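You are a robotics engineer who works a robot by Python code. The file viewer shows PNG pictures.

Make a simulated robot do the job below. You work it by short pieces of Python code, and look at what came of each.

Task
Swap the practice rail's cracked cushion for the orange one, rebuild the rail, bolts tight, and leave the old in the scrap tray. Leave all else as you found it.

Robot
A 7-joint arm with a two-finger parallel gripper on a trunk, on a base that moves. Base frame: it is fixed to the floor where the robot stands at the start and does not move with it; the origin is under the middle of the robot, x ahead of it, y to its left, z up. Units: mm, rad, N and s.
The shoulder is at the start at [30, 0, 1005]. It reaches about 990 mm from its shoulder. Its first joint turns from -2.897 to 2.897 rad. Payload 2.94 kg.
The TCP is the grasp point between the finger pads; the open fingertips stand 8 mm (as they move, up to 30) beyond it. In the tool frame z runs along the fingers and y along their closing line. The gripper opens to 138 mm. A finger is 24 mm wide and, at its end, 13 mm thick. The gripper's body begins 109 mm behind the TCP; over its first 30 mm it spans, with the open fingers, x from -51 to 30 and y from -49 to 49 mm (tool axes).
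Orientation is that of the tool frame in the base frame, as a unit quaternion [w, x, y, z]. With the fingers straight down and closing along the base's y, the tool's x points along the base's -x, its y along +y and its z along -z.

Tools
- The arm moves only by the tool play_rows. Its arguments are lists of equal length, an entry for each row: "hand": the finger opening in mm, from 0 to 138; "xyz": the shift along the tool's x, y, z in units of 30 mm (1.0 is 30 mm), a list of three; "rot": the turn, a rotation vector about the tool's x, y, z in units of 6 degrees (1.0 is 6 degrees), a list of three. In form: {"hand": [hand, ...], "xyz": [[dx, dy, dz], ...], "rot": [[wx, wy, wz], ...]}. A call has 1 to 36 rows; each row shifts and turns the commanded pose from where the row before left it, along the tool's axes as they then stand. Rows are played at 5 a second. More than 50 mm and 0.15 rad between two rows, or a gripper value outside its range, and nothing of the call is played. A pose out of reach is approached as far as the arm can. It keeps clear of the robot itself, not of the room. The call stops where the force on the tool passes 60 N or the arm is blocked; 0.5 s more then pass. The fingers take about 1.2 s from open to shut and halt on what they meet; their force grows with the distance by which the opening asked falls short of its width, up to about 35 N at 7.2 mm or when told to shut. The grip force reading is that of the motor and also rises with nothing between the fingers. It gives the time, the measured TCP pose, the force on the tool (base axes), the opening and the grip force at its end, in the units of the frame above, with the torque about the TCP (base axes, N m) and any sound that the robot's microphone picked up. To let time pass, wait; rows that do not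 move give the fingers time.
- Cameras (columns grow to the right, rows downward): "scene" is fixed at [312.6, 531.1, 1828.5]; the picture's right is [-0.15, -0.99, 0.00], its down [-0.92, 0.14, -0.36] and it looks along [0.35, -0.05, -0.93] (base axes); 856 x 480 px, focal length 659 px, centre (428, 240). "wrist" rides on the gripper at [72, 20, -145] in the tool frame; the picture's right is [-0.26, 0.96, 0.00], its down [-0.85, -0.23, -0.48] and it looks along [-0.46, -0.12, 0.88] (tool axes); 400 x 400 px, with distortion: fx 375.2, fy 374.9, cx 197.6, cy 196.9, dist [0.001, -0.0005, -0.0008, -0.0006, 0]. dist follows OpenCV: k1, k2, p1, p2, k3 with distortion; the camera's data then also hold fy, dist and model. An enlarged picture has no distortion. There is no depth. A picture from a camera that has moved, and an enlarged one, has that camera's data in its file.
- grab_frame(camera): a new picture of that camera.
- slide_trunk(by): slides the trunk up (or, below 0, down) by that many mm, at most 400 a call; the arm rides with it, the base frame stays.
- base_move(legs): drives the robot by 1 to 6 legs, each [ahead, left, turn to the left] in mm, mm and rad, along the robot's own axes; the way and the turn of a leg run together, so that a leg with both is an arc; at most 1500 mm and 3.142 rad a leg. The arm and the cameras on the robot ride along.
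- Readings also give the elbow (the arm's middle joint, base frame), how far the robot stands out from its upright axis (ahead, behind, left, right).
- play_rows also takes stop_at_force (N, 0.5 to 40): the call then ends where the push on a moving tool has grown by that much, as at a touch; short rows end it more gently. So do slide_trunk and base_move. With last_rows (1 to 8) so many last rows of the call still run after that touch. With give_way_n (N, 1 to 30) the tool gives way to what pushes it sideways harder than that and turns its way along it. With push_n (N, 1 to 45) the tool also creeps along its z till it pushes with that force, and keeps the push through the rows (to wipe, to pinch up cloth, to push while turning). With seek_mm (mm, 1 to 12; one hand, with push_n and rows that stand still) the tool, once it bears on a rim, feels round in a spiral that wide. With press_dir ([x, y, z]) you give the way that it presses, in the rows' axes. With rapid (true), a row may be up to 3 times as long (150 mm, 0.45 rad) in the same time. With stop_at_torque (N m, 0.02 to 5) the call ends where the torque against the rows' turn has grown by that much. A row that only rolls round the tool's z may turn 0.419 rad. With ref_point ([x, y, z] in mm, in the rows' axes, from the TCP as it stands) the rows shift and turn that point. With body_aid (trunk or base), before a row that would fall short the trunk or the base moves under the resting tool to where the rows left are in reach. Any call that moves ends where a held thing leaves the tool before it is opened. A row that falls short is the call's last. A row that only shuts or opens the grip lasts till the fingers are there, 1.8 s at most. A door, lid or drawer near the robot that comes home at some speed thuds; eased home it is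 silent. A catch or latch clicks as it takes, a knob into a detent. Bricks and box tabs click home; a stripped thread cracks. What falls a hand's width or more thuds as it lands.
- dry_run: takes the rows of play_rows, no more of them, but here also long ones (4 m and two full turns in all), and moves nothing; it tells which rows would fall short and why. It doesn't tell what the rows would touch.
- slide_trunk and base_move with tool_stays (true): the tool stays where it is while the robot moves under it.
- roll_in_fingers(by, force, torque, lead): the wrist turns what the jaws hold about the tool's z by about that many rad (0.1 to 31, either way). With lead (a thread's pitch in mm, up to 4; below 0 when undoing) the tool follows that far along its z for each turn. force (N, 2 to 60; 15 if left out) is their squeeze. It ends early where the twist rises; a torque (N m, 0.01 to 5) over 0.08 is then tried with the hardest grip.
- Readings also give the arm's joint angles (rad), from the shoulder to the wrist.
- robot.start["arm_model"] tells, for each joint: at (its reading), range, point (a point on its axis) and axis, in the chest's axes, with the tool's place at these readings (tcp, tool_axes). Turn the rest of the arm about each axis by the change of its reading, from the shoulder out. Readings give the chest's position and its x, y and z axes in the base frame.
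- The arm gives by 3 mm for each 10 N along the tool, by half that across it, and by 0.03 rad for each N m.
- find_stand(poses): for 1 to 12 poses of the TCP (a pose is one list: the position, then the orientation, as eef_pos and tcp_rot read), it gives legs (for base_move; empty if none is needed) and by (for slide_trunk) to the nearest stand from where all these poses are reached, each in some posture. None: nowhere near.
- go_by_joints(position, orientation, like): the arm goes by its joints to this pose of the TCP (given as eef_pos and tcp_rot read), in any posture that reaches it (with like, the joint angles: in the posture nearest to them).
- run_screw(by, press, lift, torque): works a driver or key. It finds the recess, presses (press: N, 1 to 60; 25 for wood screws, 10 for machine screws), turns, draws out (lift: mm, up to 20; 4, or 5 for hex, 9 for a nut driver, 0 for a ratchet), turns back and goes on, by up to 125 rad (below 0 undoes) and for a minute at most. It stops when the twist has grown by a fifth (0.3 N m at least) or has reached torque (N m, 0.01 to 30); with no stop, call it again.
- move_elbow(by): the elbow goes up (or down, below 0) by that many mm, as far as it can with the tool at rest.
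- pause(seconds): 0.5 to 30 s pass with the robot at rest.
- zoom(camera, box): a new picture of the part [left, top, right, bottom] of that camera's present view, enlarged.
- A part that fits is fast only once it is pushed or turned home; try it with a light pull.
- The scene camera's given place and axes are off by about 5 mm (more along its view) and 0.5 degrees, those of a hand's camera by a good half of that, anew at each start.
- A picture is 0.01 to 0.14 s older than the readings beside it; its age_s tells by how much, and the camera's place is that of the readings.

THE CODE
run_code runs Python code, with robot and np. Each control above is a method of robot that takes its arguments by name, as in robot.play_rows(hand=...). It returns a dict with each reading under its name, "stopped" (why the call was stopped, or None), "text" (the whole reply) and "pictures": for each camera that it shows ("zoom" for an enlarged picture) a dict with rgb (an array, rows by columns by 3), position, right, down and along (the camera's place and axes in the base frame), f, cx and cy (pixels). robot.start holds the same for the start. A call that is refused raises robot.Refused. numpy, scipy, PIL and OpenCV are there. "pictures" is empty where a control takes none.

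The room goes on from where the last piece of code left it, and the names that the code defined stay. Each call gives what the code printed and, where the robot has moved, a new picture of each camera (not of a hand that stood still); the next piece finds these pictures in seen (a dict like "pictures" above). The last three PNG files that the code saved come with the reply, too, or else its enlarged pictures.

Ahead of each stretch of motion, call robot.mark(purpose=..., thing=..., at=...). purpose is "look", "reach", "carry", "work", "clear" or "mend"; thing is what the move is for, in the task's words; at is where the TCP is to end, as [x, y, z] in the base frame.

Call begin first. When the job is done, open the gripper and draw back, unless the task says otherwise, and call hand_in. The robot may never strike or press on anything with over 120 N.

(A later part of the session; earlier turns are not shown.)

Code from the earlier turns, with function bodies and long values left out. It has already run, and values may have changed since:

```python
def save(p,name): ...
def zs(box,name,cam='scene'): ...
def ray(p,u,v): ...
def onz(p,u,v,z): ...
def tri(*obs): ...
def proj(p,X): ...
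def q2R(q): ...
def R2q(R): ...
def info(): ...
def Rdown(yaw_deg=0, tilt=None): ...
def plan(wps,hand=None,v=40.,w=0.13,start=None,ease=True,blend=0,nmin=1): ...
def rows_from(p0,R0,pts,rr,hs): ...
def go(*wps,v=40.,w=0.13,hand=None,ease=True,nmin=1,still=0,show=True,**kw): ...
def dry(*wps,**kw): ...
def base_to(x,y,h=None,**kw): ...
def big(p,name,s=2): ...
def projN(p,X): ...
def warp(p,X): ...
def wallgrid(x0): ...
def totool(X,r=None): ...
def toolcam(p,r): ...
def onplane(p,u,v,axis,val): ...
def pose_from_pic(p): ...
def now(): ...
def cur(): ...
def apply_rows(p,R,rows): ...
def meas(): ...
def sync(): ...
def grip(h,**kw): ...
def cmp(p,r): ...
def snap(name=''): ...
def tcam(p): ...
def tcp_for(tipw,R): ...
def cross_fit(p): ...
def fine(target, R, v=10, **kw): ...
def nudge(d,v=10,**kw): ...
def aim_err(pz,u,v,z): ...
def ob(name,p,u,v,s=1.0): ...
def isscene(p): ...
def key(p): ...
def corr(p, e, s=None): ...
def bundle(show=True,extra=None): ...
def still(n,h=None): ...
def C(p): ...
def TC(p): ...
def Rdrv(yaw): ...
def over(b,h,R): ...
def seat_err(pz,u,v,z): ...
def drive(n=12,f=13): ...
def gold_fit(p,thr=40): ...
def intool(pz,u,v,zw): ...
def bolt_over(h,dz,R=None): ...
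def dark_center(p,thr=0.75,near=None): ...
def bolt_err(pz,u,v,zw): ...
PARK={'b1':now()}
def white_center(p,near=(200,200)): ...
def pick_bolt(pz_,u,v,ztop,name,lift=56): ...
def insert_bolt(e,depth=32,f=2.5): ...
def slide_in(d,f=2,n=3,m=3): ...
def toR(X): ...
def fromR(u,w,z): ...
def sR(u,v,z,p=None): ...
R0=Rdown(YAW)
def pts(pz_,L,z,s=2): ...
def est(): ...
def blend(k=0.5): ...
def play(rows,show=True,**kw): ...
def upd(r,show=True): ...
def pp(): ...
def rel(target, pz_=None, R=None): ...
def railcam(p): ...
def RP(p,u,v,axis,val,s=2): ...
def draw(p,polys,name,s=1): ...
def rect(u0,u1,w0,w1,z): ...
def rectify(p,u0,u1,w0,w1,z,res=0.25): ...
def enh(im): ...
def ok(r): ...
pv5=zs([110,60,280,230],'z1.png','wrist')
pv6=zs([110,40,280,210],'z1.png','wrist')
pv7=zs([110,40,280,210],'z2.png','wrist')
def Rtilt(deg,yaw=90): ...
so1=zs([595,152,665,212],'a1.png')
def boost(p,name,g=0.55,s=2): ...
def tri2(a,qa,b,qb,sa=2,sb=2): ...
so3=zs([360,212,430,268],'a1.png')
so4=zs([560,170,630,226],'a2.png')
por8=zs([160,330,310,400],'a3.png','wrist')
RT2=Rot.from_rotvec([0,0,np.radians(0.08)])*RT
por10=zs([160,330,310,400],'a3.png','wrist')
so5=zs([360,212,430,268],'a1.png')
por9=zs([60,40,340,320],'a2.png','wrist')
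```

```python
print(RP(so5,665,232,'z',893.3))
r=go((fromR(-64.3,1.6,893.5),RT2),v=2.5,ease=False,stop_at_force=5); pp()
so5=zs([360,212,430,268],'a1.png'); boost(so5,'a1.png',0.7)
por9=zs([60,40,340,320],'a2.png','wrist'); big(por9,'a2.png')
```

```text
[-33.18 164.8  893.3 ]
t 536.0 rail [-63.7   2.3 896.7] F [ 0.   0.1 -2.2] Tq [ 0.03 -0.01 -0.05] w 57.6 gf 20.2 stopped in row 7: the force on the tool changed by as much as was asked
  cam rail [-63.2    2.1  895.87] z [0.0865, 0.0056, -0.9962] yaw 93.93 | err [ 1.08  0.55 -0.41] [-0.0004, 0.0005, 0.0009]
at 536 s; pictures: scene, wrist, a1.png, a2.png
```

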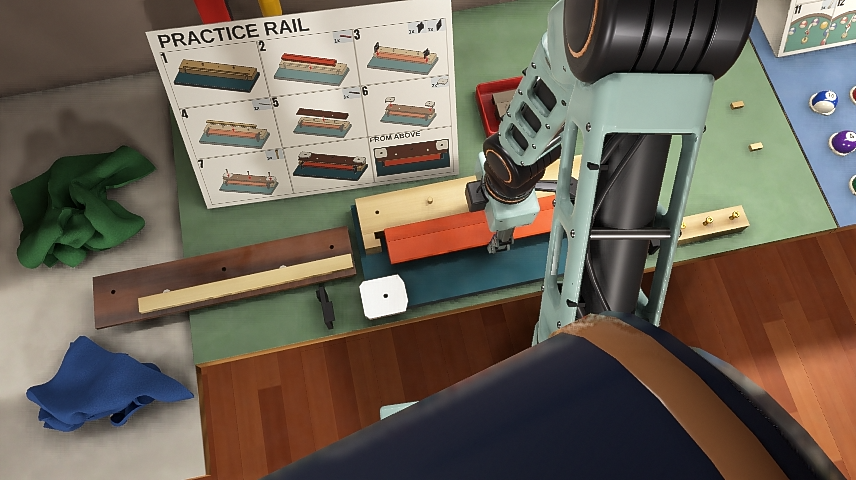

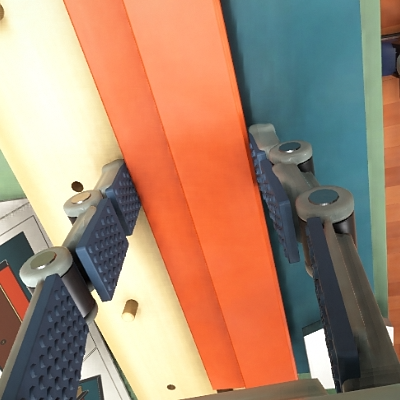

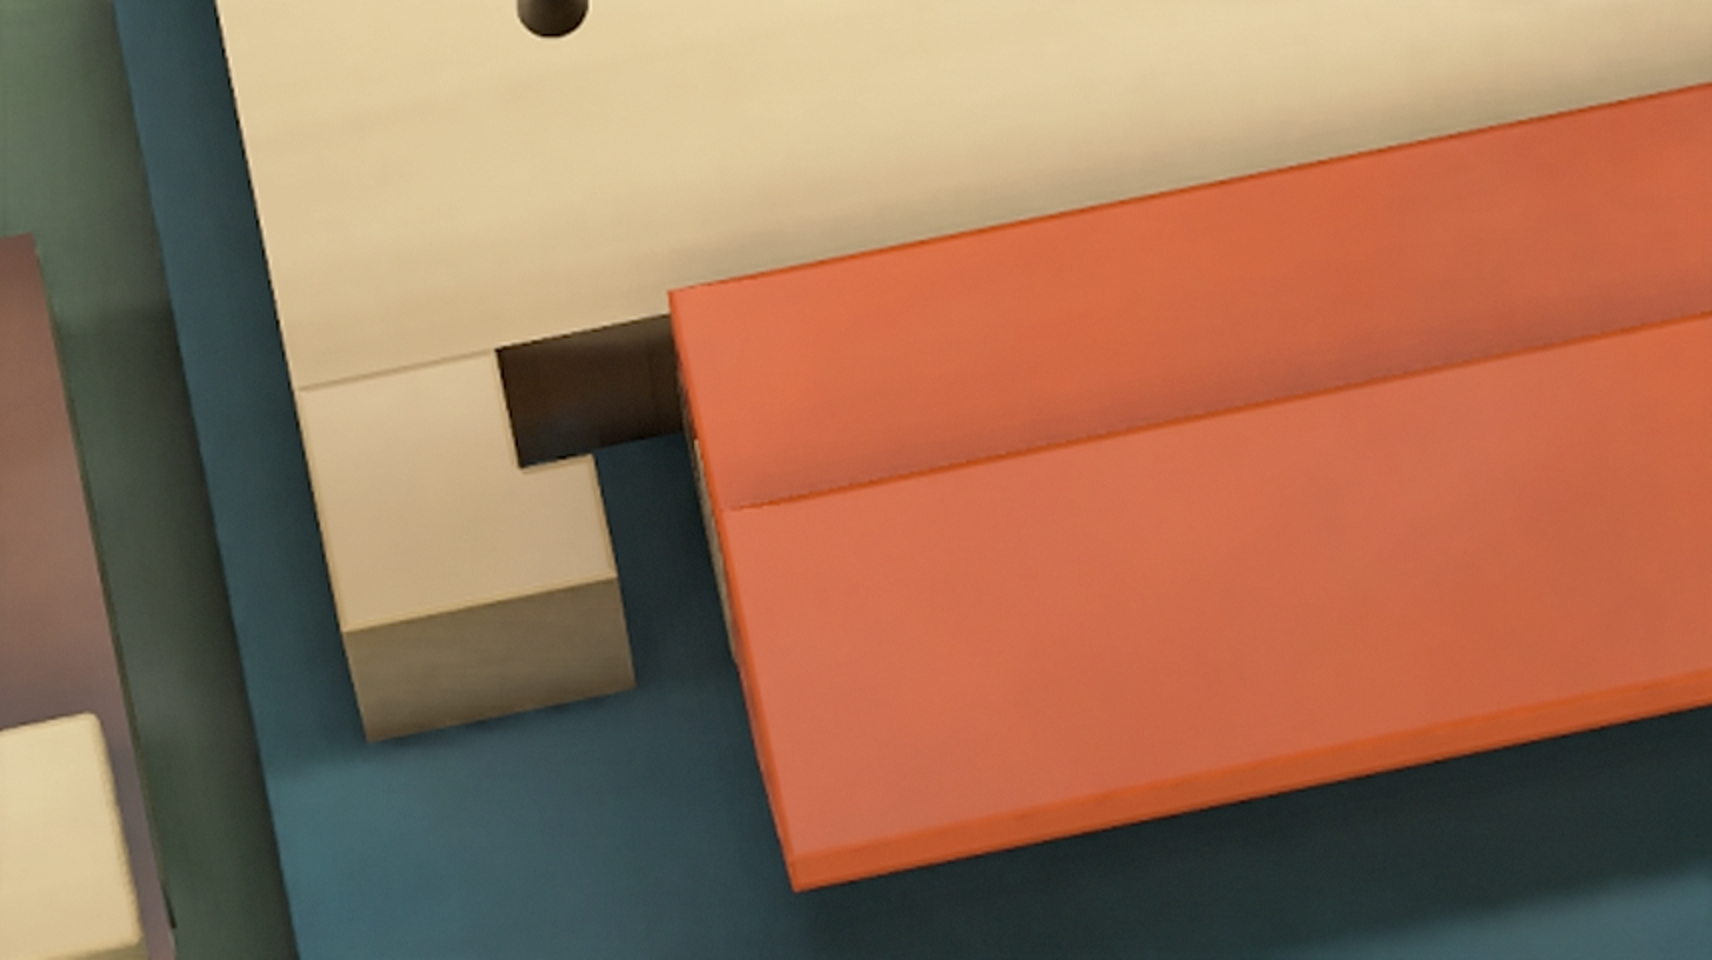

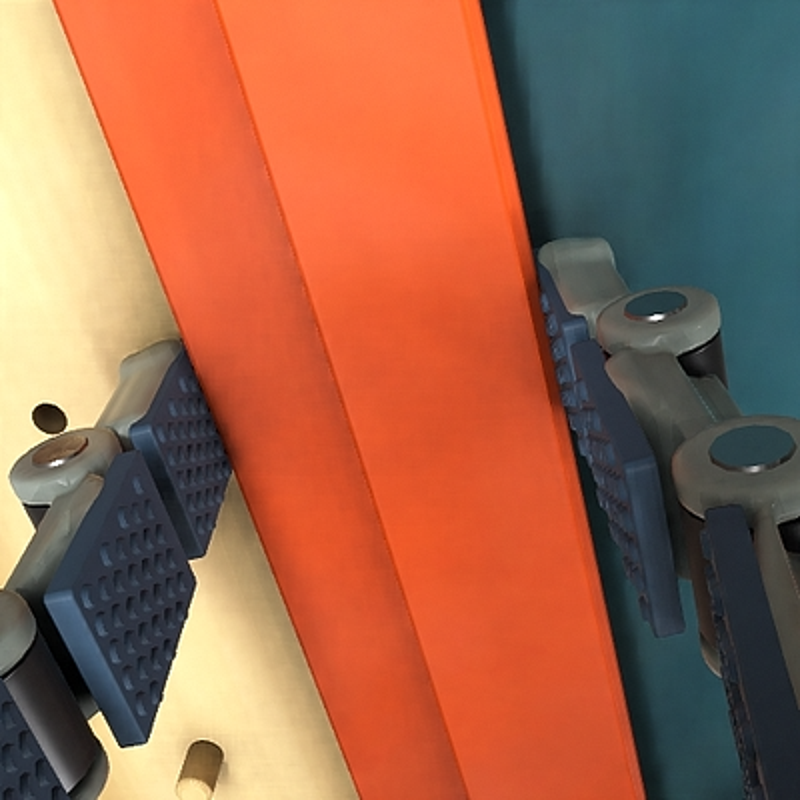

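```python
print(RP(so5,668,291,'z',878.5),RP(so5,793,891,'z',879),RP(so5,697,440,'z',871))
print('R wall end',RP(so1,211,708,'z',871),RP(so1,243,818,'z',871),'R outer',RP(so1,301,688,'z',871),RP(so1,337,797,'z',871))
print('L outer',RP(so5,591,456,'z',871),RP(so5,615,577,'z',871))
print('length', RP(so3,670,195,'z',900.95)[1]-RP(so4,810,208,'z',900.95)[1], RP(so3,727,415,'z',906.95)[1]-RP(so4,907,412,'z',906.95)[1])
```

```text
[-32.86 165.3  878.5 ] [-91.44 165.36 879.  ] [-44.66 165.33 871.  ]
R wall end [ -43.75 -165.86  871.  ] [ -55.89 -165.4   871.  ] R outer [ -43.54 -175.3   871.  ] [ -55.67 -175.23  871.  ]
L outer [-44.16 175.   871.  ] [-56.07 175.08 871.  ]
length 329.9064043060516 329.32427789516464
at 536 s; pictures: none, as the robot has not moved
```

```python
robot.mark(purpose='clear',thing='orange cushion',at=fromR(-66,1,940).tolist())
r=play(dict(hand=[57,61,66,69],xyz=[[0,0,0]]*4,rot=[[0,0,0]]*4))
so6=zs([360,212,430,268],'a1.png'); boost(so6,'a1.png',0.7)
c=toR(cur()[0])
r=go((fromR(c[0]-1,c[1],c[2]+20),RT2,70),v=10)
print(PARK)
for nm in ('pv3','pv5','pv6','pv7','pu3','pu5','pu6','pu7','V6','ERUP','ELUP'):
    p_=globals()[nm]; a,R=pose_from_pic(p_); M=R.as_matrix(); print(nm,toR(a),M[:,2].round(4).tolist(),'yaw %.2f'%np.degrees(np.arctan2(-M[0,1],M[1,1])),p_['f'])
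big(pv7,'a2.png'); big(pv5,'a3.png')
```

```text
t 537.4 rail [-63.8   2.2 896.7] F [ 0.3 -0.2 -0.1] Tq [ 0.02 -0.01 -0.05] w 68.8 gf 0.0 mean force: [0.11, 0.18, -0.37]
t 538.5 rail [-63.9   1.4 916.5] F [1.1 0.3 0.2] Tq [0.   0.   0.02] w 69.2 gf 0.1 
{'b1': (array([632.55,  68.08, 888.01]), Rotation.from_matrix(array([[-1.  , -0.05, -0.  ],
                            [-0.05,  1.  ,  0.  ],
                            [ 0.  ,  0.  , -1.  ]]))), 'b2': (array([633.74,  22.92, 886.29]), Rotation.from_matrix(array([[-1.  , -0.05, -0.  ],
                            [-0.05,  1.  , -0.  ],
                            [ 0.  , -0.  , -1.  ]]))), 'b3': (array([636.72, -23.42, 888.16]), Rotation.from_matrix(array([[-1.  , -0.05, -0.  ],
                            [-0.05,  1.  , -0.  ],
                            [ 0.  , -0.  , -1.  ]]))), 'pR': (array([614.86, 175.32, 866.61]), Rotation.from_matrix(array([[-1.  , -0.07, -0.  ],
                            [-0.07,  1.  ,  0.  ],
                            [ 0.  ,  0.  , -1.  ]]))), 'pL': (array([590.01, 546.53, 868.55]), Rotation.from_matrix(array([[-1.  , -0.07, -0.  ],
                            [-0.07,  1.  ,  0.  ],
                            [ 0.  ,  0.  , -1.  ]]))), 'cap': (array([664.06, 788.24, 864.65]), Rotation.from_matrix(array([[ 0.07, -1.  , -0.  ],
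                            [-1.  , -0.07,  0.  ],
                            [-0.  ,  0.  , -1.  ]]))), 'capcmd': (array([663.93, 789.3 , 864.01]), Rotation.from_matrix(array([[ 0.07, -1.  , -0.  ],
                            [-1.  , -0.07,  0.  ],
                            [-0.  ,  0.  , -1.  ]]))), 'strip': (array([671.68, 780.72, 880.71]), Rotation.from_matrix(array([[ 0.07, -1.  , -0.01],
                            [-1.  , -0.07, -0.  ],
                            [ 0.  ,  0.01, -1.  ]]))), 'eL': (array([606.58, 637.57, 888.01]), Rotation.from_matrix(array([[-1.  , -0.07,  0.  ],
                            [-0.07,  1.  ,  0.01],
                            [-0.  ,  0.01, -1.  ]]))), 'eR': (array([650.04, 113.39, 885.57]), Rotation.from_matrix(array([[-1.  , -0.07,  0.  ],
                            [-0.07,  1.  , -0.01],
                            [-0.  , -0.01, -1.  ]])))}
pv3 [ -43.64 -172.37  905.41] [0.0026, -0.0012, -1.0] yaw 3.80 882.5
pv5 [ -44.77 -170.66  961.57] [0.0023, -0.0004, -1.0] yaw 3.81 882.5
pv6 [-100.36 -251.34  885.85] [-0.0007, -0.0064, -1.0] yaw 3.80 882.5
pv7 [ -98.03 -251.95  908.43] [0.0017, -0.0064, -1.0] yaw 3.85 882.5
pu3 [-44.36 169.74 907.53] [0.003, -0.0003, -1.0] yaw 3.79 882.5
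pu5 [-43.84 169.15 965.1 ] [0.0039, -0.0013, -1.0] yaw 3.93 882.5
pu6 [-109.86  275.8   887.33] [0.0004, 0.0066, -1.0] yaw 3.87 882.5
pu7 [-106.62  274.12  908.24] [-0.0008, 0.0065, -1.0] yaw 3.90 882.5
V6 [-100.36 -251.34  885.85] [-0.0007, -0.0064, -1.0] yaw 3.80 375.2
ERUP [ -44.77 -170.66  961.57] [0.0023, -0.0004, -1.0] yaw 3.81 375.2
ELUP [-43.84 169.15 965.1 ] [0.0039, -0.0013, -1.0] yaw 3.93 375.2
at 539 s; pictures: scene, wrist, a1.png, a2.png, a3.png
```

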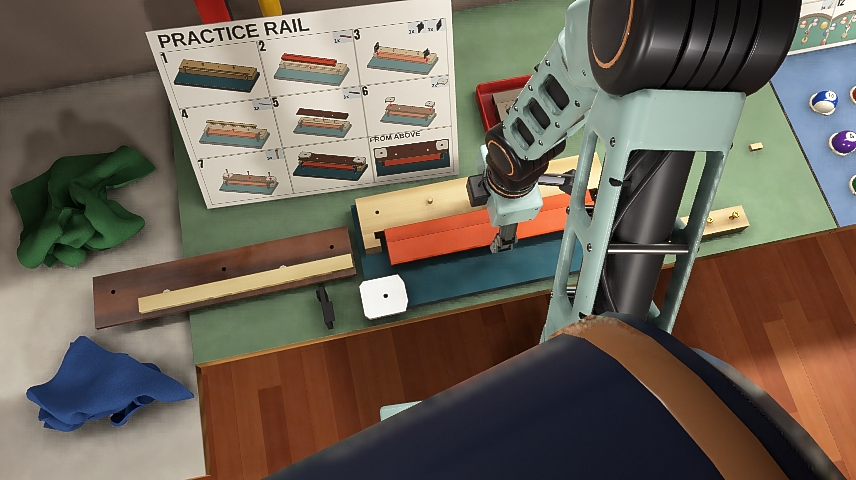

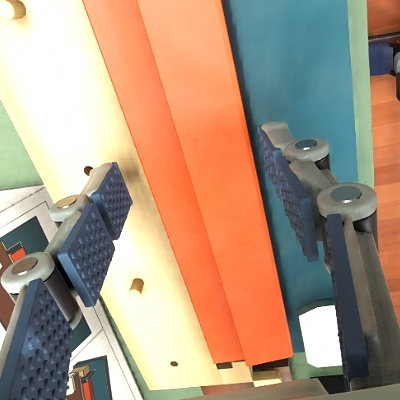

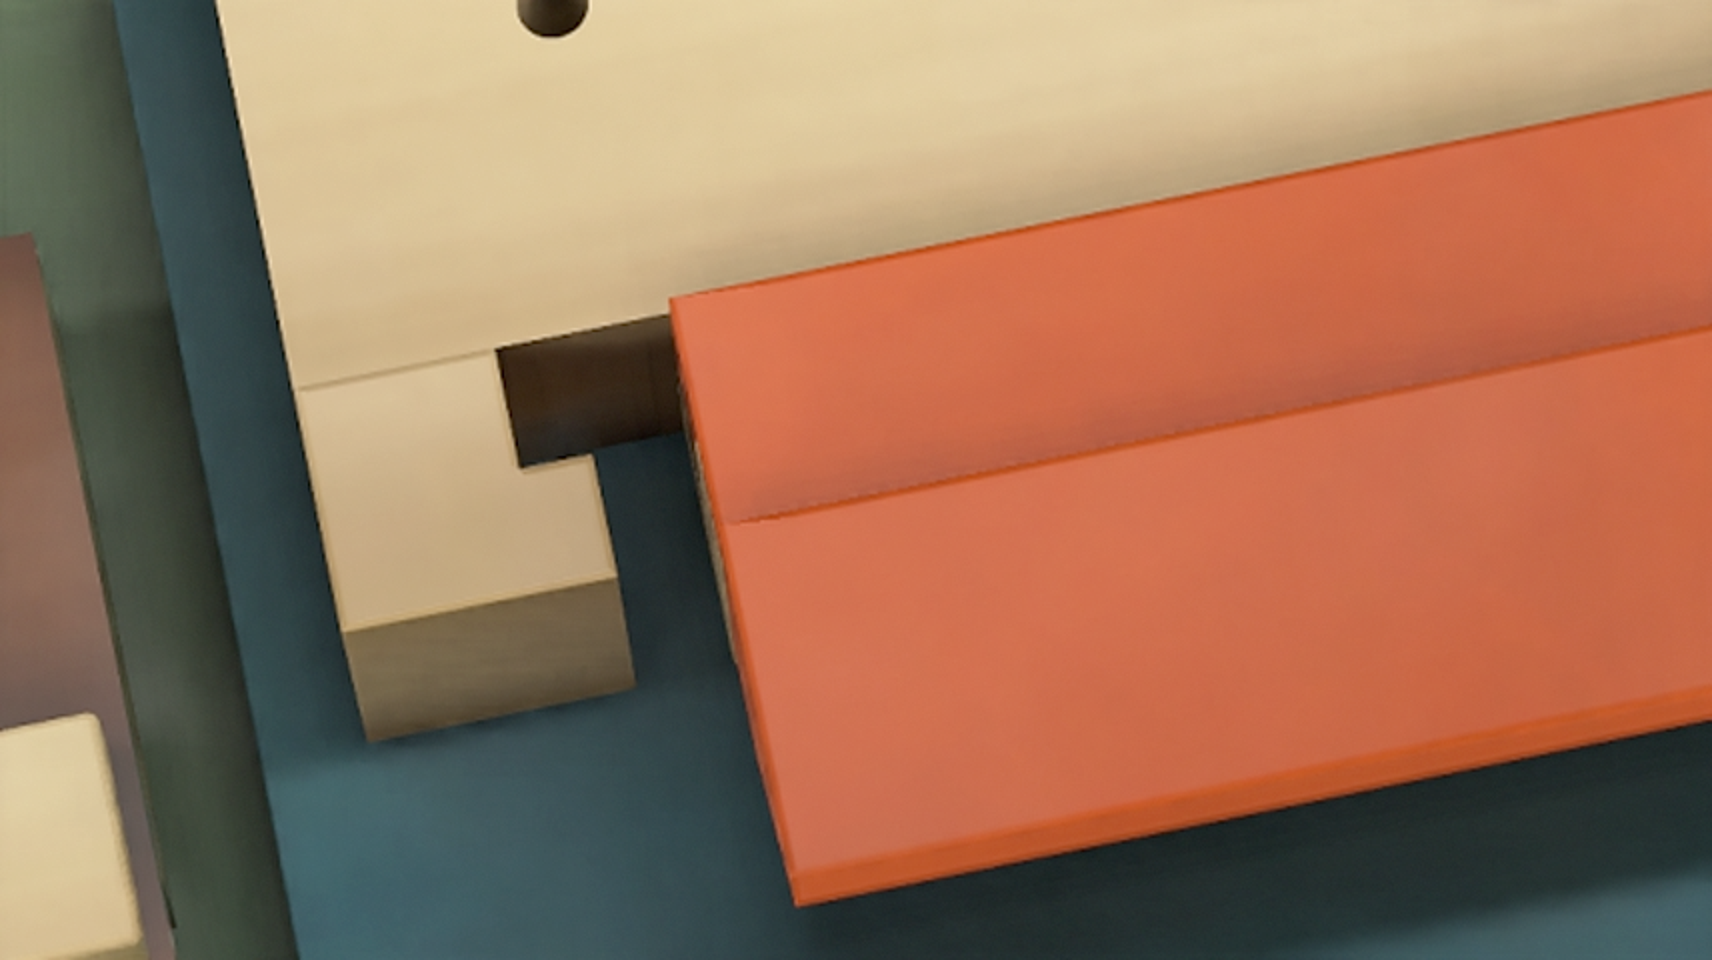

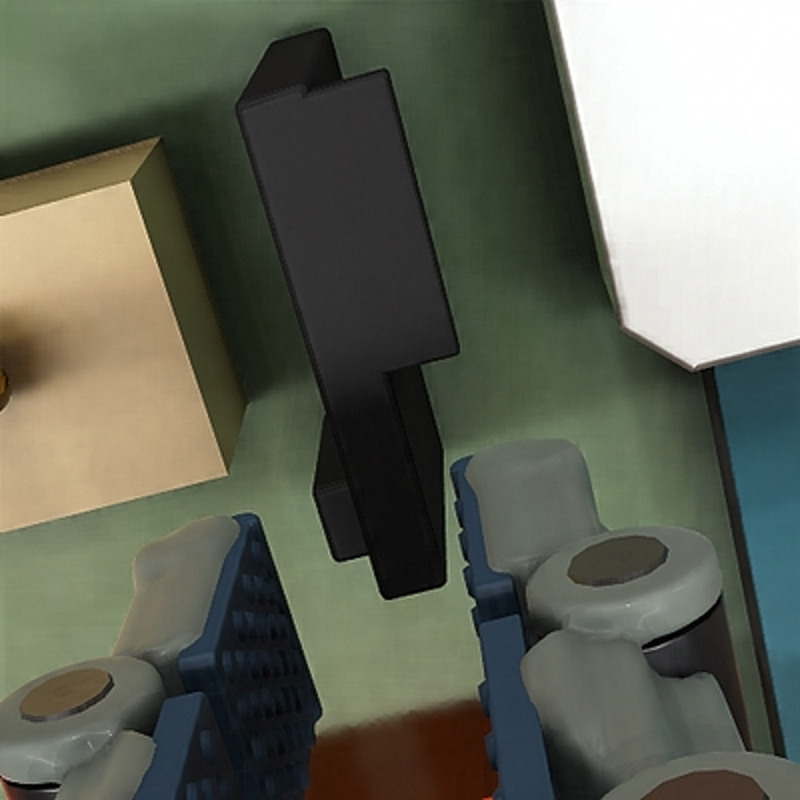

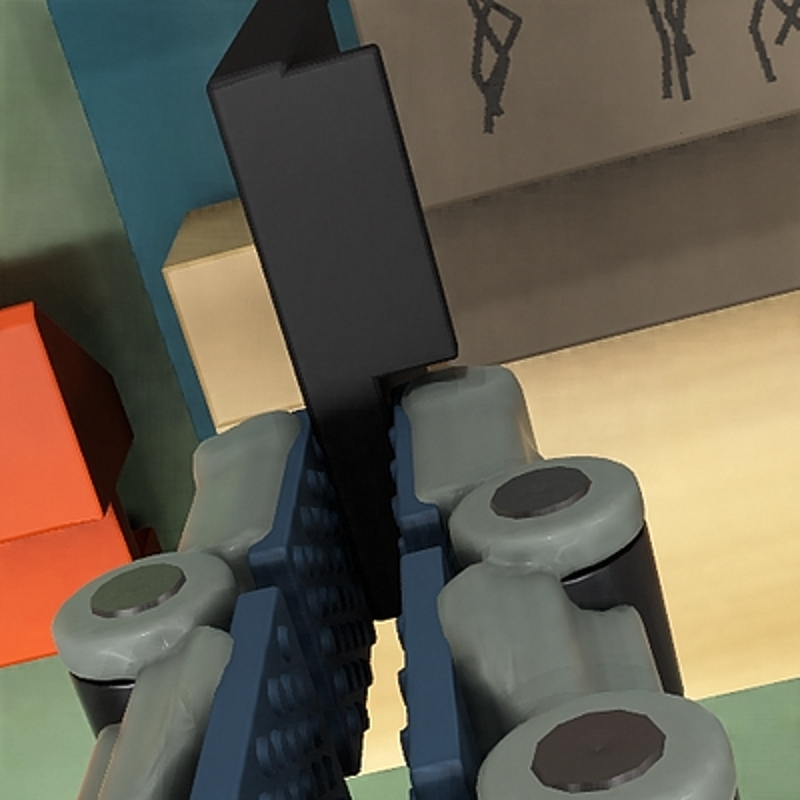

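```python
robot.mark(purpose='reach',thing='right end piece',at=fromR(-100.4,-251.3,885.8).tolist())
r=go((fromR(-70,-20,938),Rtilt(4,80),60),(fromR(-98,-235,932),R0,22),(fromR(-98.5,-251.5,920),R0,20),(fromR(-98.5,-251.5,908.5),R0,20),v=30,still=1); ok(r); pp()
pz1=zs([110,40,280,210],'a1.png','wrist'); big(pz1,'a1.png')
pz1b=snap('z1'); big(pz1b,'a2.png'); big(pv6,'a3.png')
```

```text
t 542.2 rail [ -96.7 -251.6  910.5] F [ 0.2 -0.3  0. ] Tq [0.02 0.   0.02] w 19.9 gf 0.1 
  cam rail [ -97.87 -252.87  908.02] z [-0.002, 0.002, -1.0] yaw 3.67 | err [ 0.72 -1.32 -0.48] [0.002, 0.002, -0.0021]
at 542 s; pictures: scene, wrist, a1.png, a2.png, a3.png
```

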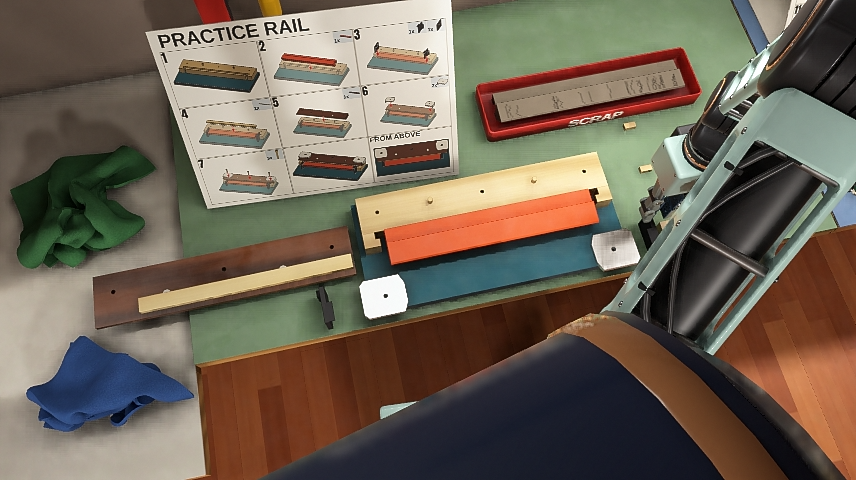

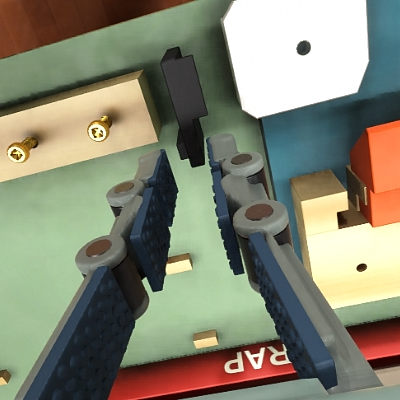

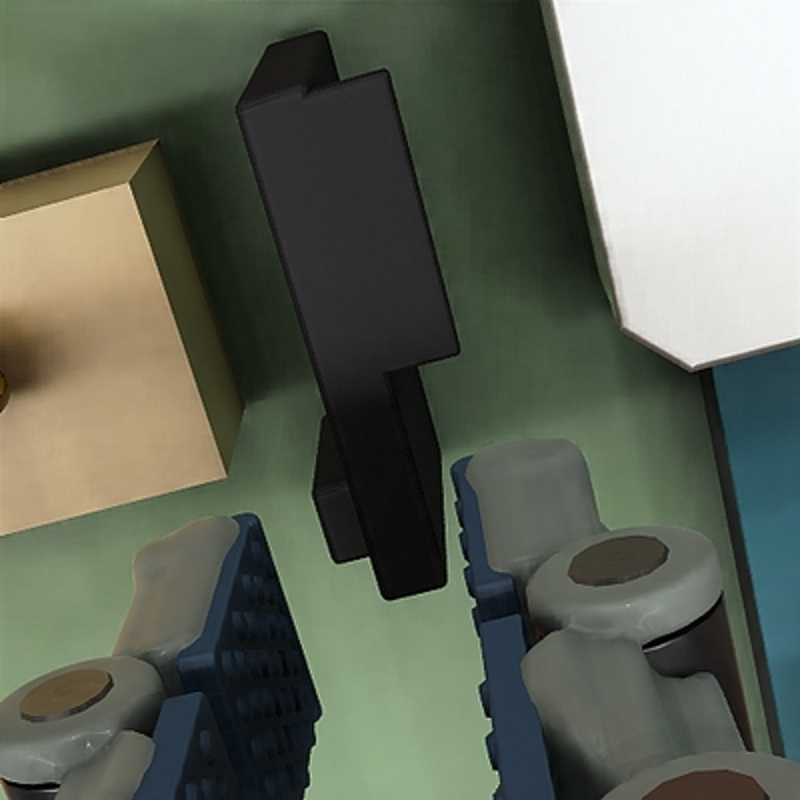

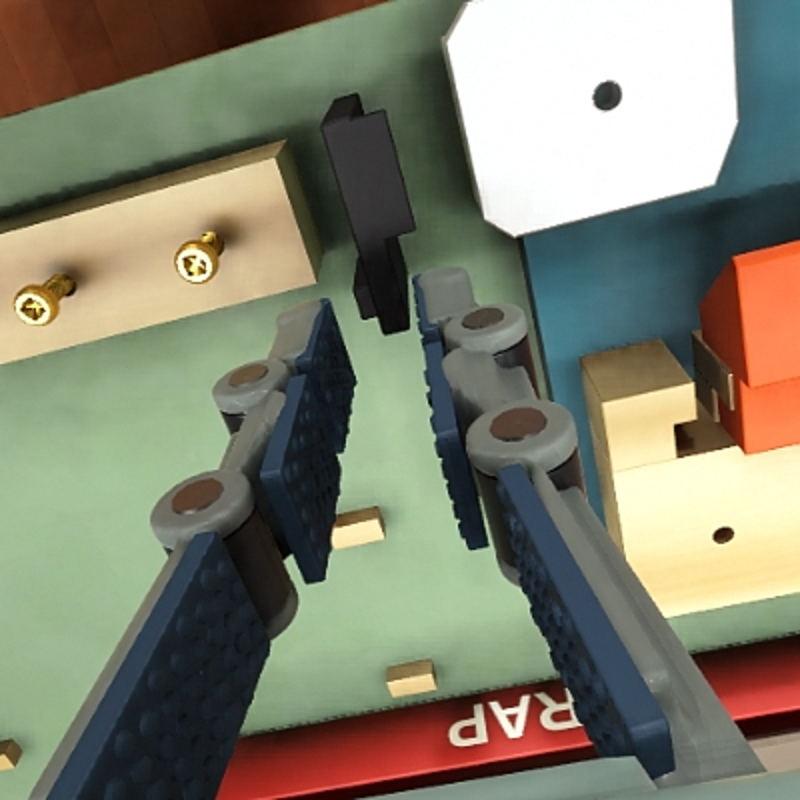

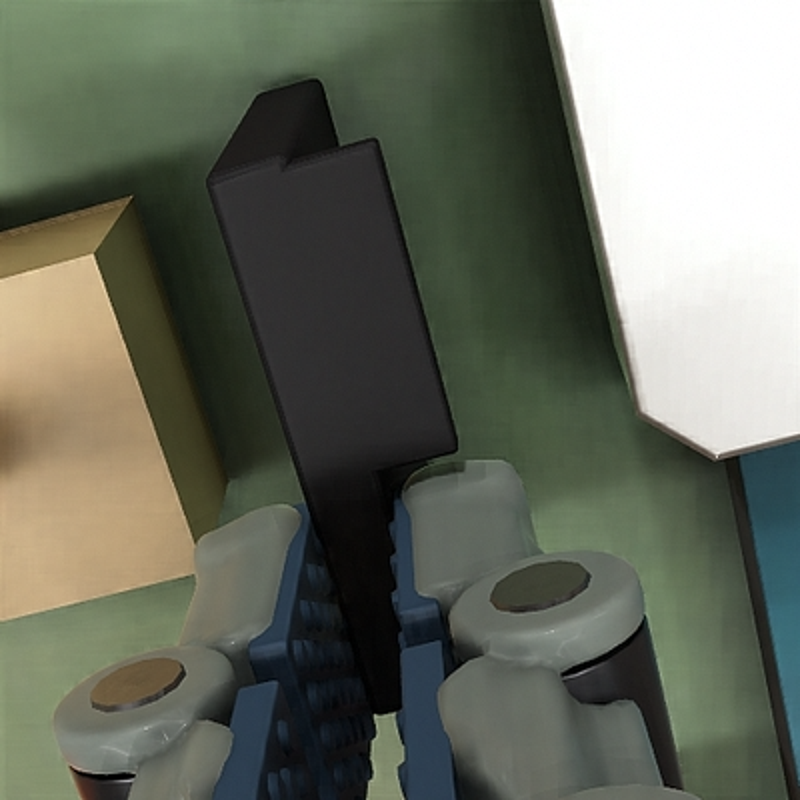

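```python
c=toR(cur()[0])
r=go((fromR(c[0]-1.8,c[1]+0.7,c[2]-21.6),R0,20),v=7,still=1); ok(r); pp()
pz2=zs([110,40,280,210],'a1.png','wrist'); big(pz2,'a1.png')
```

```text
t 543.7 rail [ -98.4 -250.1  888. ] F [-0.1 -0.6 -0.2] Tq [-0.02  0.    0.02] w 19.9 gf 0.1 
  cam rail [-100.62 -250.69  885.81] z [-0.0033, 0.0032, -1.0] yaw 3.68 | err [-0.32  0.09 -1.09] [0.0032, 0.0033, -0.0019]
at 544 s; pictures: scene, wrist, a1.png
```

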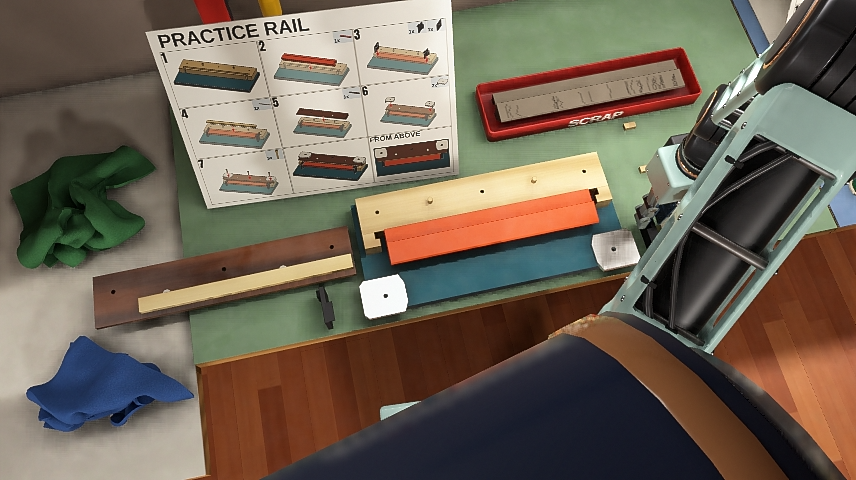

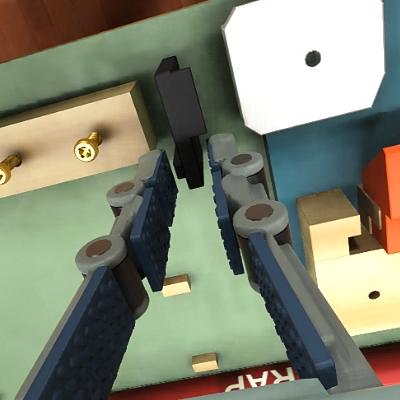

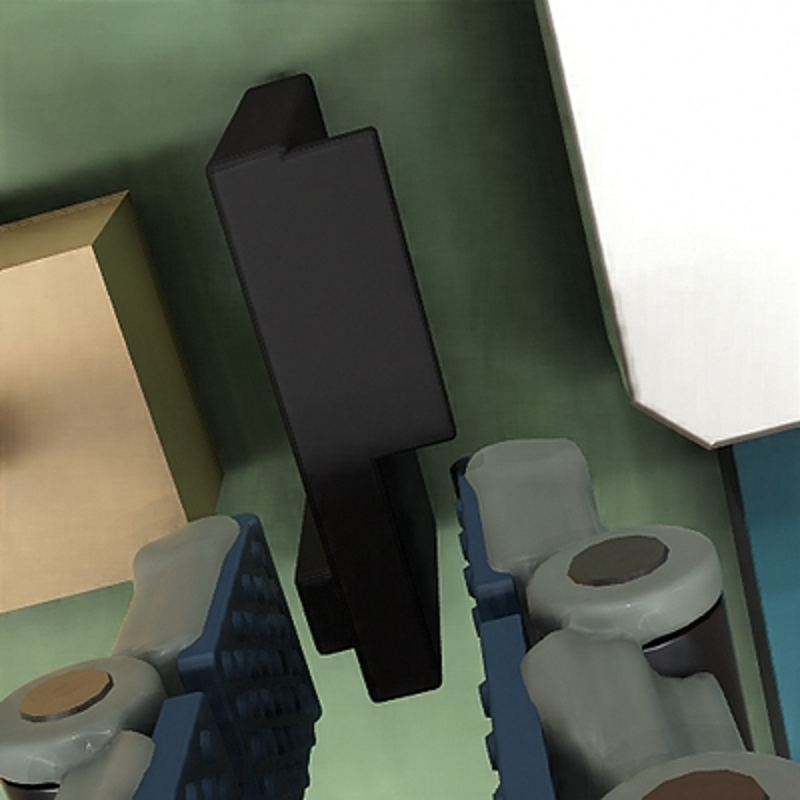

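```python
r=grip(2)
pz3=zs([110,40,280,210],'a1.png','wrist'); big(pz3,'a1.png')
if ok(r) and 6<r['width']<10:
    robot.mark(purpose='carry',thing='right end piece into its slot',at=fromR(-43,-170.5,905.5).tolist())
    c=toR(cur()[0])
    r=go((fromR(c[0],c[1],925),R0),(fromR(-90,-240,955),R0),(fromR(-44.5,-178,964),R0),(fromR(-43.8,-171.2,961),R0),(fromR(-43.8,-171.2,952),R0),v=16,still=1); ok(r); pp()
    pz4=zs([110,60,280,230],'a2.png','wrist'); boost(pz4,'a2.png',0.6)
    sz4=zs([560,150,640,230],'a3.png')
```

```text
t 544.5 rail [ -98.4 -250.   888. ] F [ 0.1 -0.4  0.3] Tq [-0.01 -0.04  0.01] w 8.1 gf 35.0 mean force: [-0.17, 0.17, 0.11]
t 547.4 rail [ -43.6 -169.5  951.7] F [-0.2 -0.5 -1.1] Tq [ 0.03  0.02 -0.01] w 8.1 gf 35.2 
  cam rail [ -44.5  -169.37  950.23] z [0.0009, 0.0027, -1.0] yaw 3.70 | err [-0.82  1.78 -1.77] [0.0027, -0.0009, -0.0015]
at 547 s; pictures: scene, wrist, a1.png, a2.png, a3.png
```

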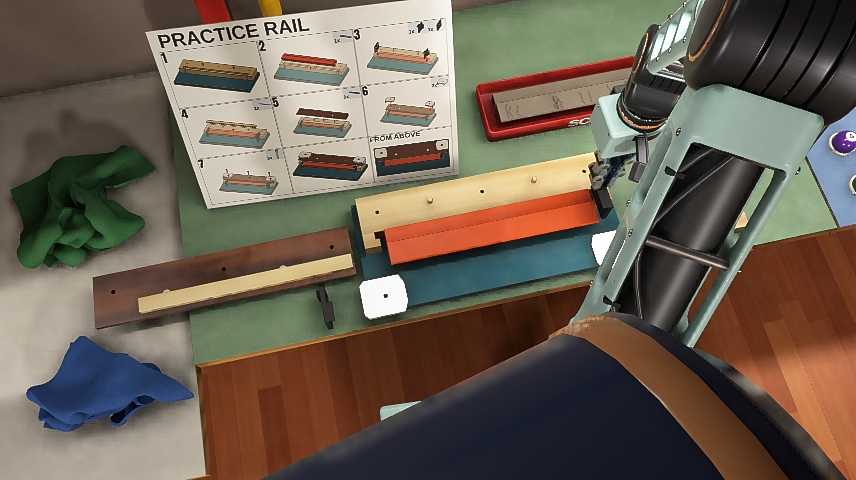

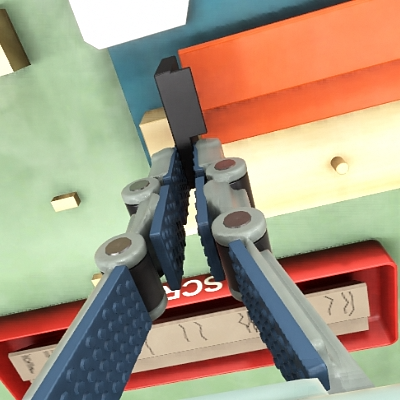

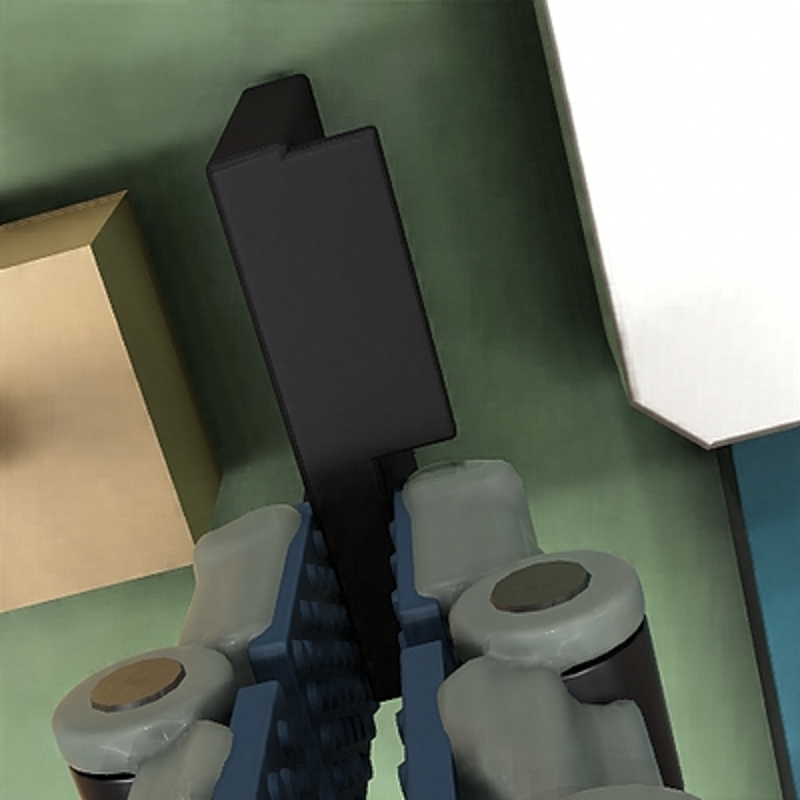

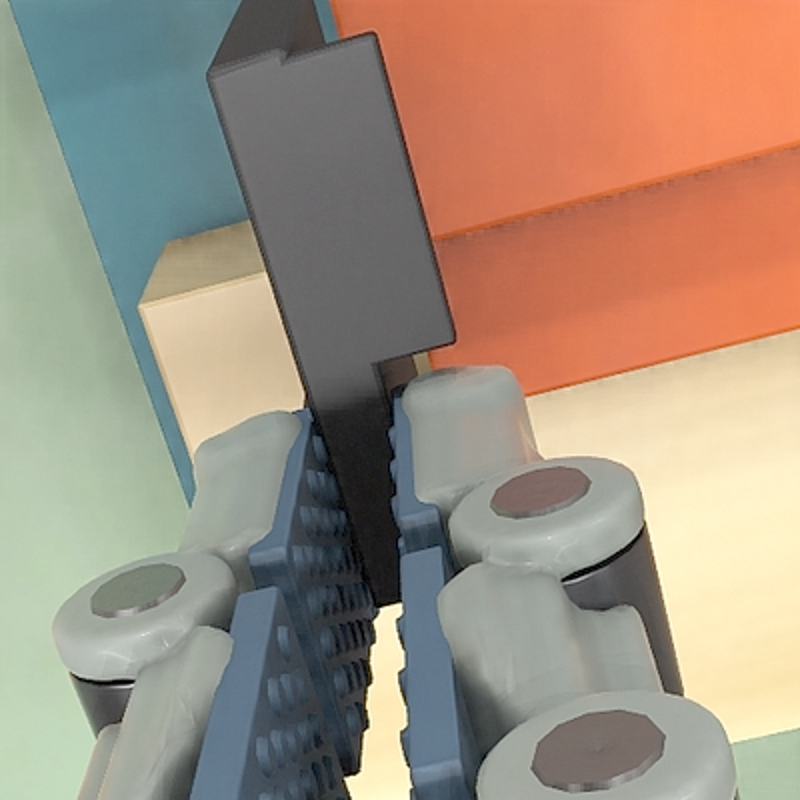

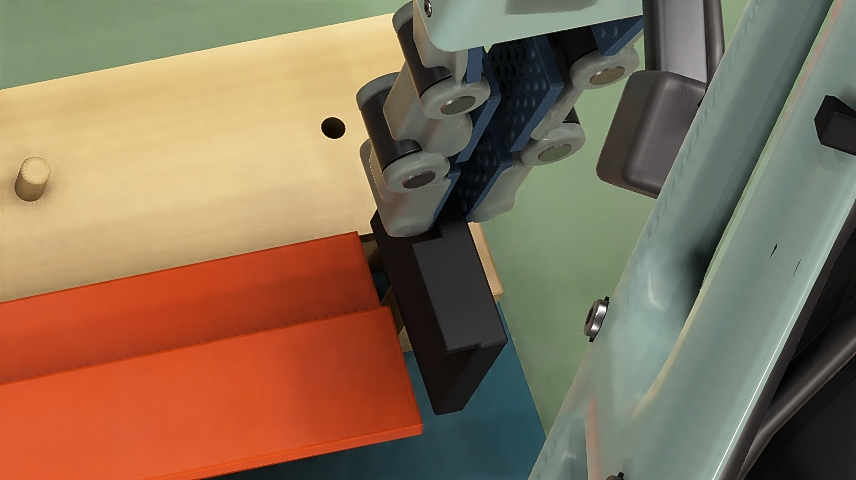

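```python
pz5=zs([125,40,225,140],'a2.png','wrist'); boost(pz5,'a2.png',0.6)
sz5=zs([575,178,630,228],'a1.png'); boost(sz5,'a1.png',0.5)
print(pts(pz4,[(140,305)],871),pts(pv5,[(163,268)],871))
```

```text
[[ -56.17 -199.01  871.  ]] [[ -57.35 -198.56  871.  ]]
at 547 s; pictures: a2.png, a1.png
```

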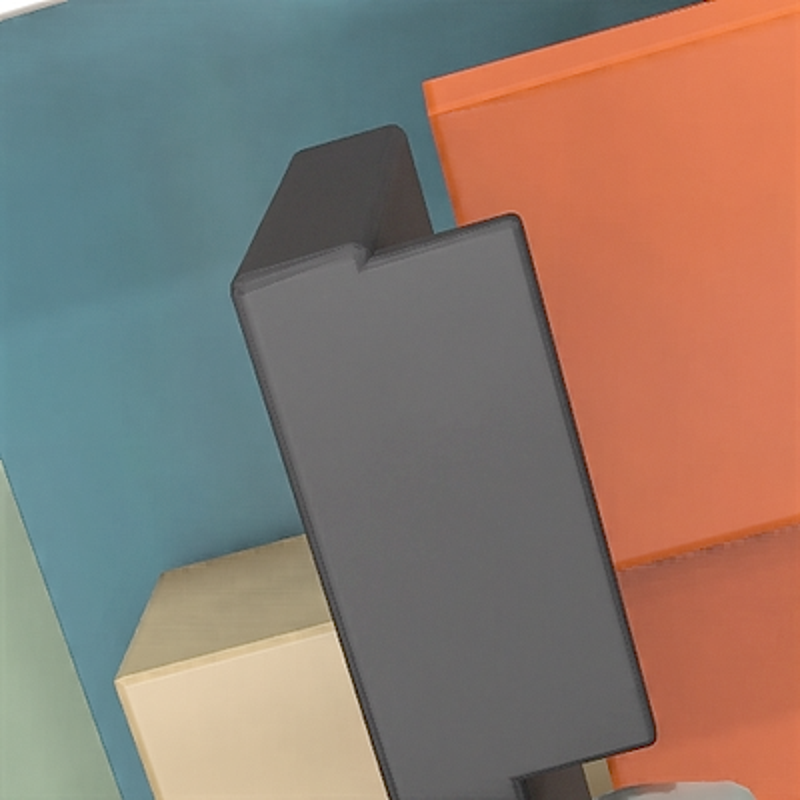

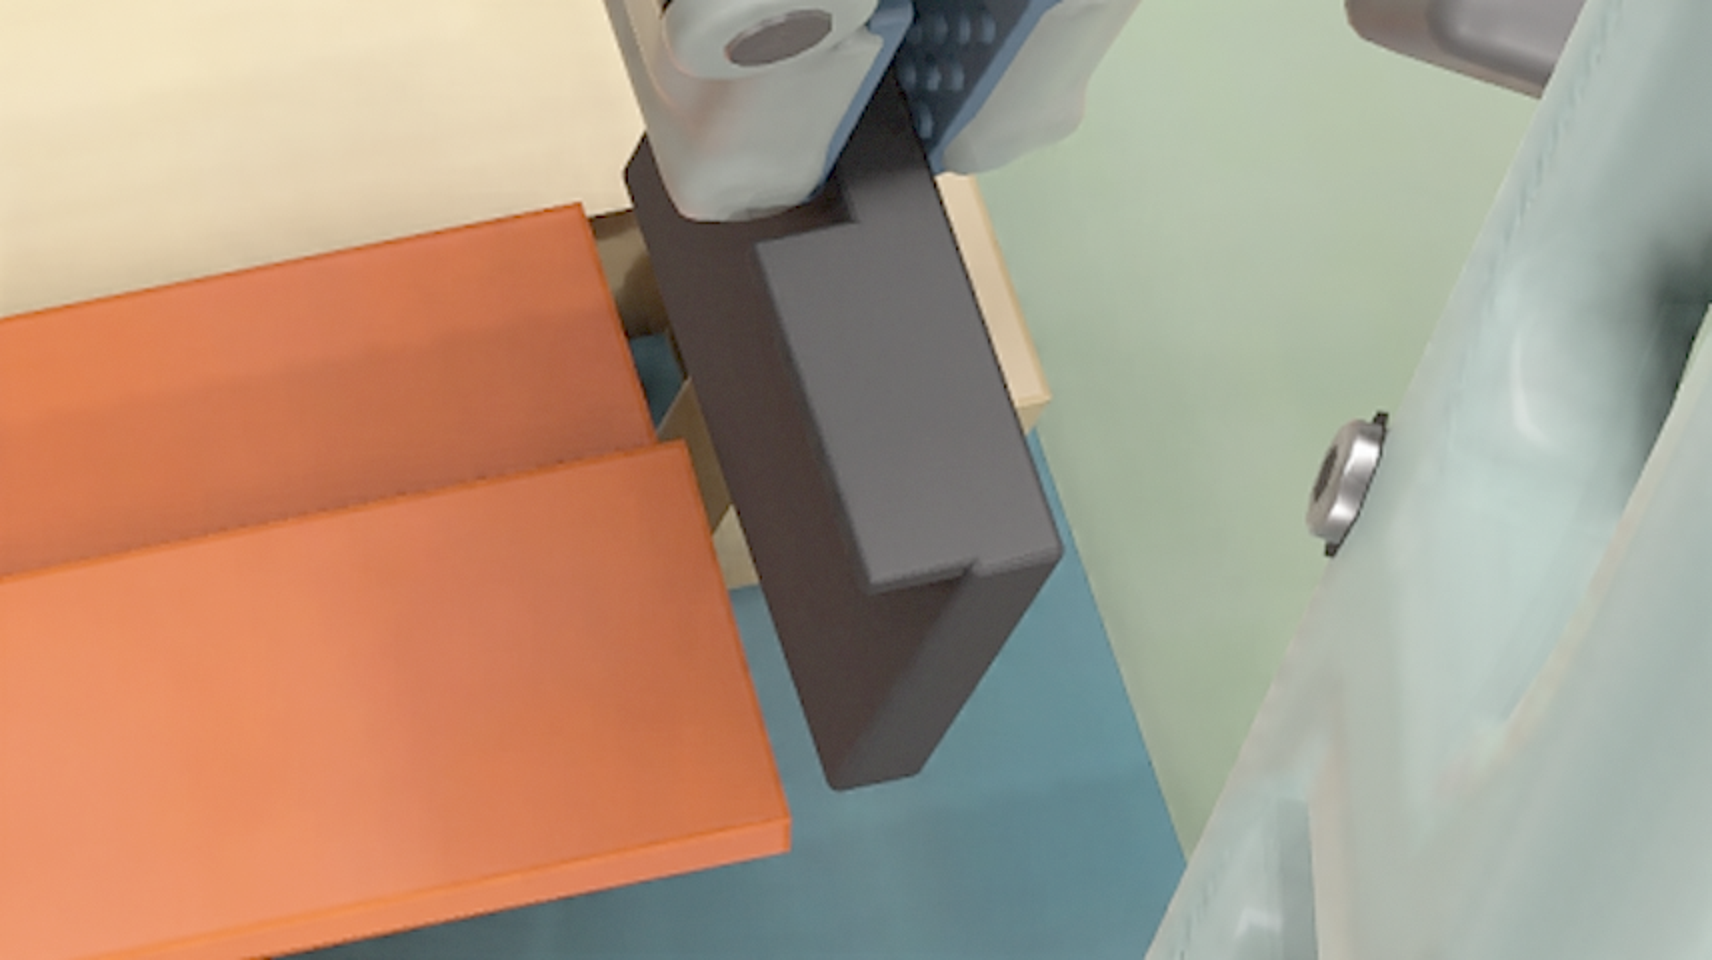

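```python
def shifted(p,d):
    q=dict(p); q['position']=np.array(p['position'])+d; return q
def wfix(pw,pairs):
    # shift of the wrist camera (base frame) that makes its rays pass through the given known points (rail coords); least squares, damped
    A=[];b=[]
    for (u,v),X in pairs:
        o,d=ray(C(pw),u/2,v/2); d=d/np.linalg.norm(d); P=np.eye(3)-np.outer(d,d); A.append(P); b.append(P@(fromR(*X)-o))
    A.append(0.15*np.eye(3)); b.append(np.zeros(3))
    return np.linalg.lstsq(np.vstack(A),np.concatenate(b),rcond=None)[0]
bc=RP(sz5,1052,398,'z',871); print('body corner',bc, tri2(sz5,(1052,398),pz5,(116,682)))
d=wfix(pz5,[((116,682),bc)]); print(d); pw_=shifted(pz5,d)
for nm,a,b in (('bot in',(832,794),(404,122)),('bot out',(920,773),(295,151)),('top out',(1063,553),(231,287)),('nose',(790,851),(423,81)),('lip rear',(754,242),(657,742)),('body',(1052,398),(116,682))):
    print(nm,tri2(sz5,a,pw_,b))
zb=tri2(sz5,(832,794),pw_,(404,122))[0][2]
print('bot rear in',RP(sz5,622,172,'z',zb),'cushion rear corner',RP(sz5,582,203,'z',877.5),'groove rear',RP(sz5,590,217,'z',871))
```

```text
body corner [ -55.61 -200.47  871.  ] (array([ -57.8 , -197.86,  877.28]), np.float64(0.35))
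[ 0.34 -1.1   0.34]
bot in (array([ -90.8 , -166.21,  885.89]), np.float64(0.13))
bot out (array([ -90.9 , -173.51,  886.65]), np.float64(0.12))
top out (array([ -90.29, -173.56,  929.73]), np.float64(0.04))
nose (array([ -91.78, -164.94,  876.48]), np.float64(0.16))
lip rear (array([ -60.27, -157.73,  930.69]), np.float64(0.05))
body (array([ -55.66, -200.42,  871.14]), np.float64(0.01))
bot rear in [ -34.3  -166.14  885.89] cushion rear corner [ -32.94 -165.18  877.5 ] groove rear [ -31.72 -167.85  871.  ]
at 547 s; pictures: none, as the robot has not moved
```

```python
r=go((fromR(-42.6,-171.8,947),R0),(fromR(-42.6,-171.8,939),R0),v=3,ease=False,stop_at_force=3); ok(r); pp()
pz6=zs([125,40,225,140],'a2.png','wrist'); boost(pz6,'a2.png',0.6)
sz6=zs([575,178,630,228],'a1.png'); boost(sz6,'a1.png',0.5)
```

```text
t 548.8 rail [ -40.9 -171.6  938.9] F [ 0.2  0.7 -0.1] Tq [ 0.01 -0.01 -0.02] w 8.1 gf 35.3 
  cam rail [ -41.6  -171.12  938.78] z [-0.0025, 0.0027, -1.0] yaw 3.73 | err [ 0.95  0.74 -0.22] [0.0027, 0.0025, -0.001]
at 549 s; pictures: scene, wrist, a2.png, a1.png
```

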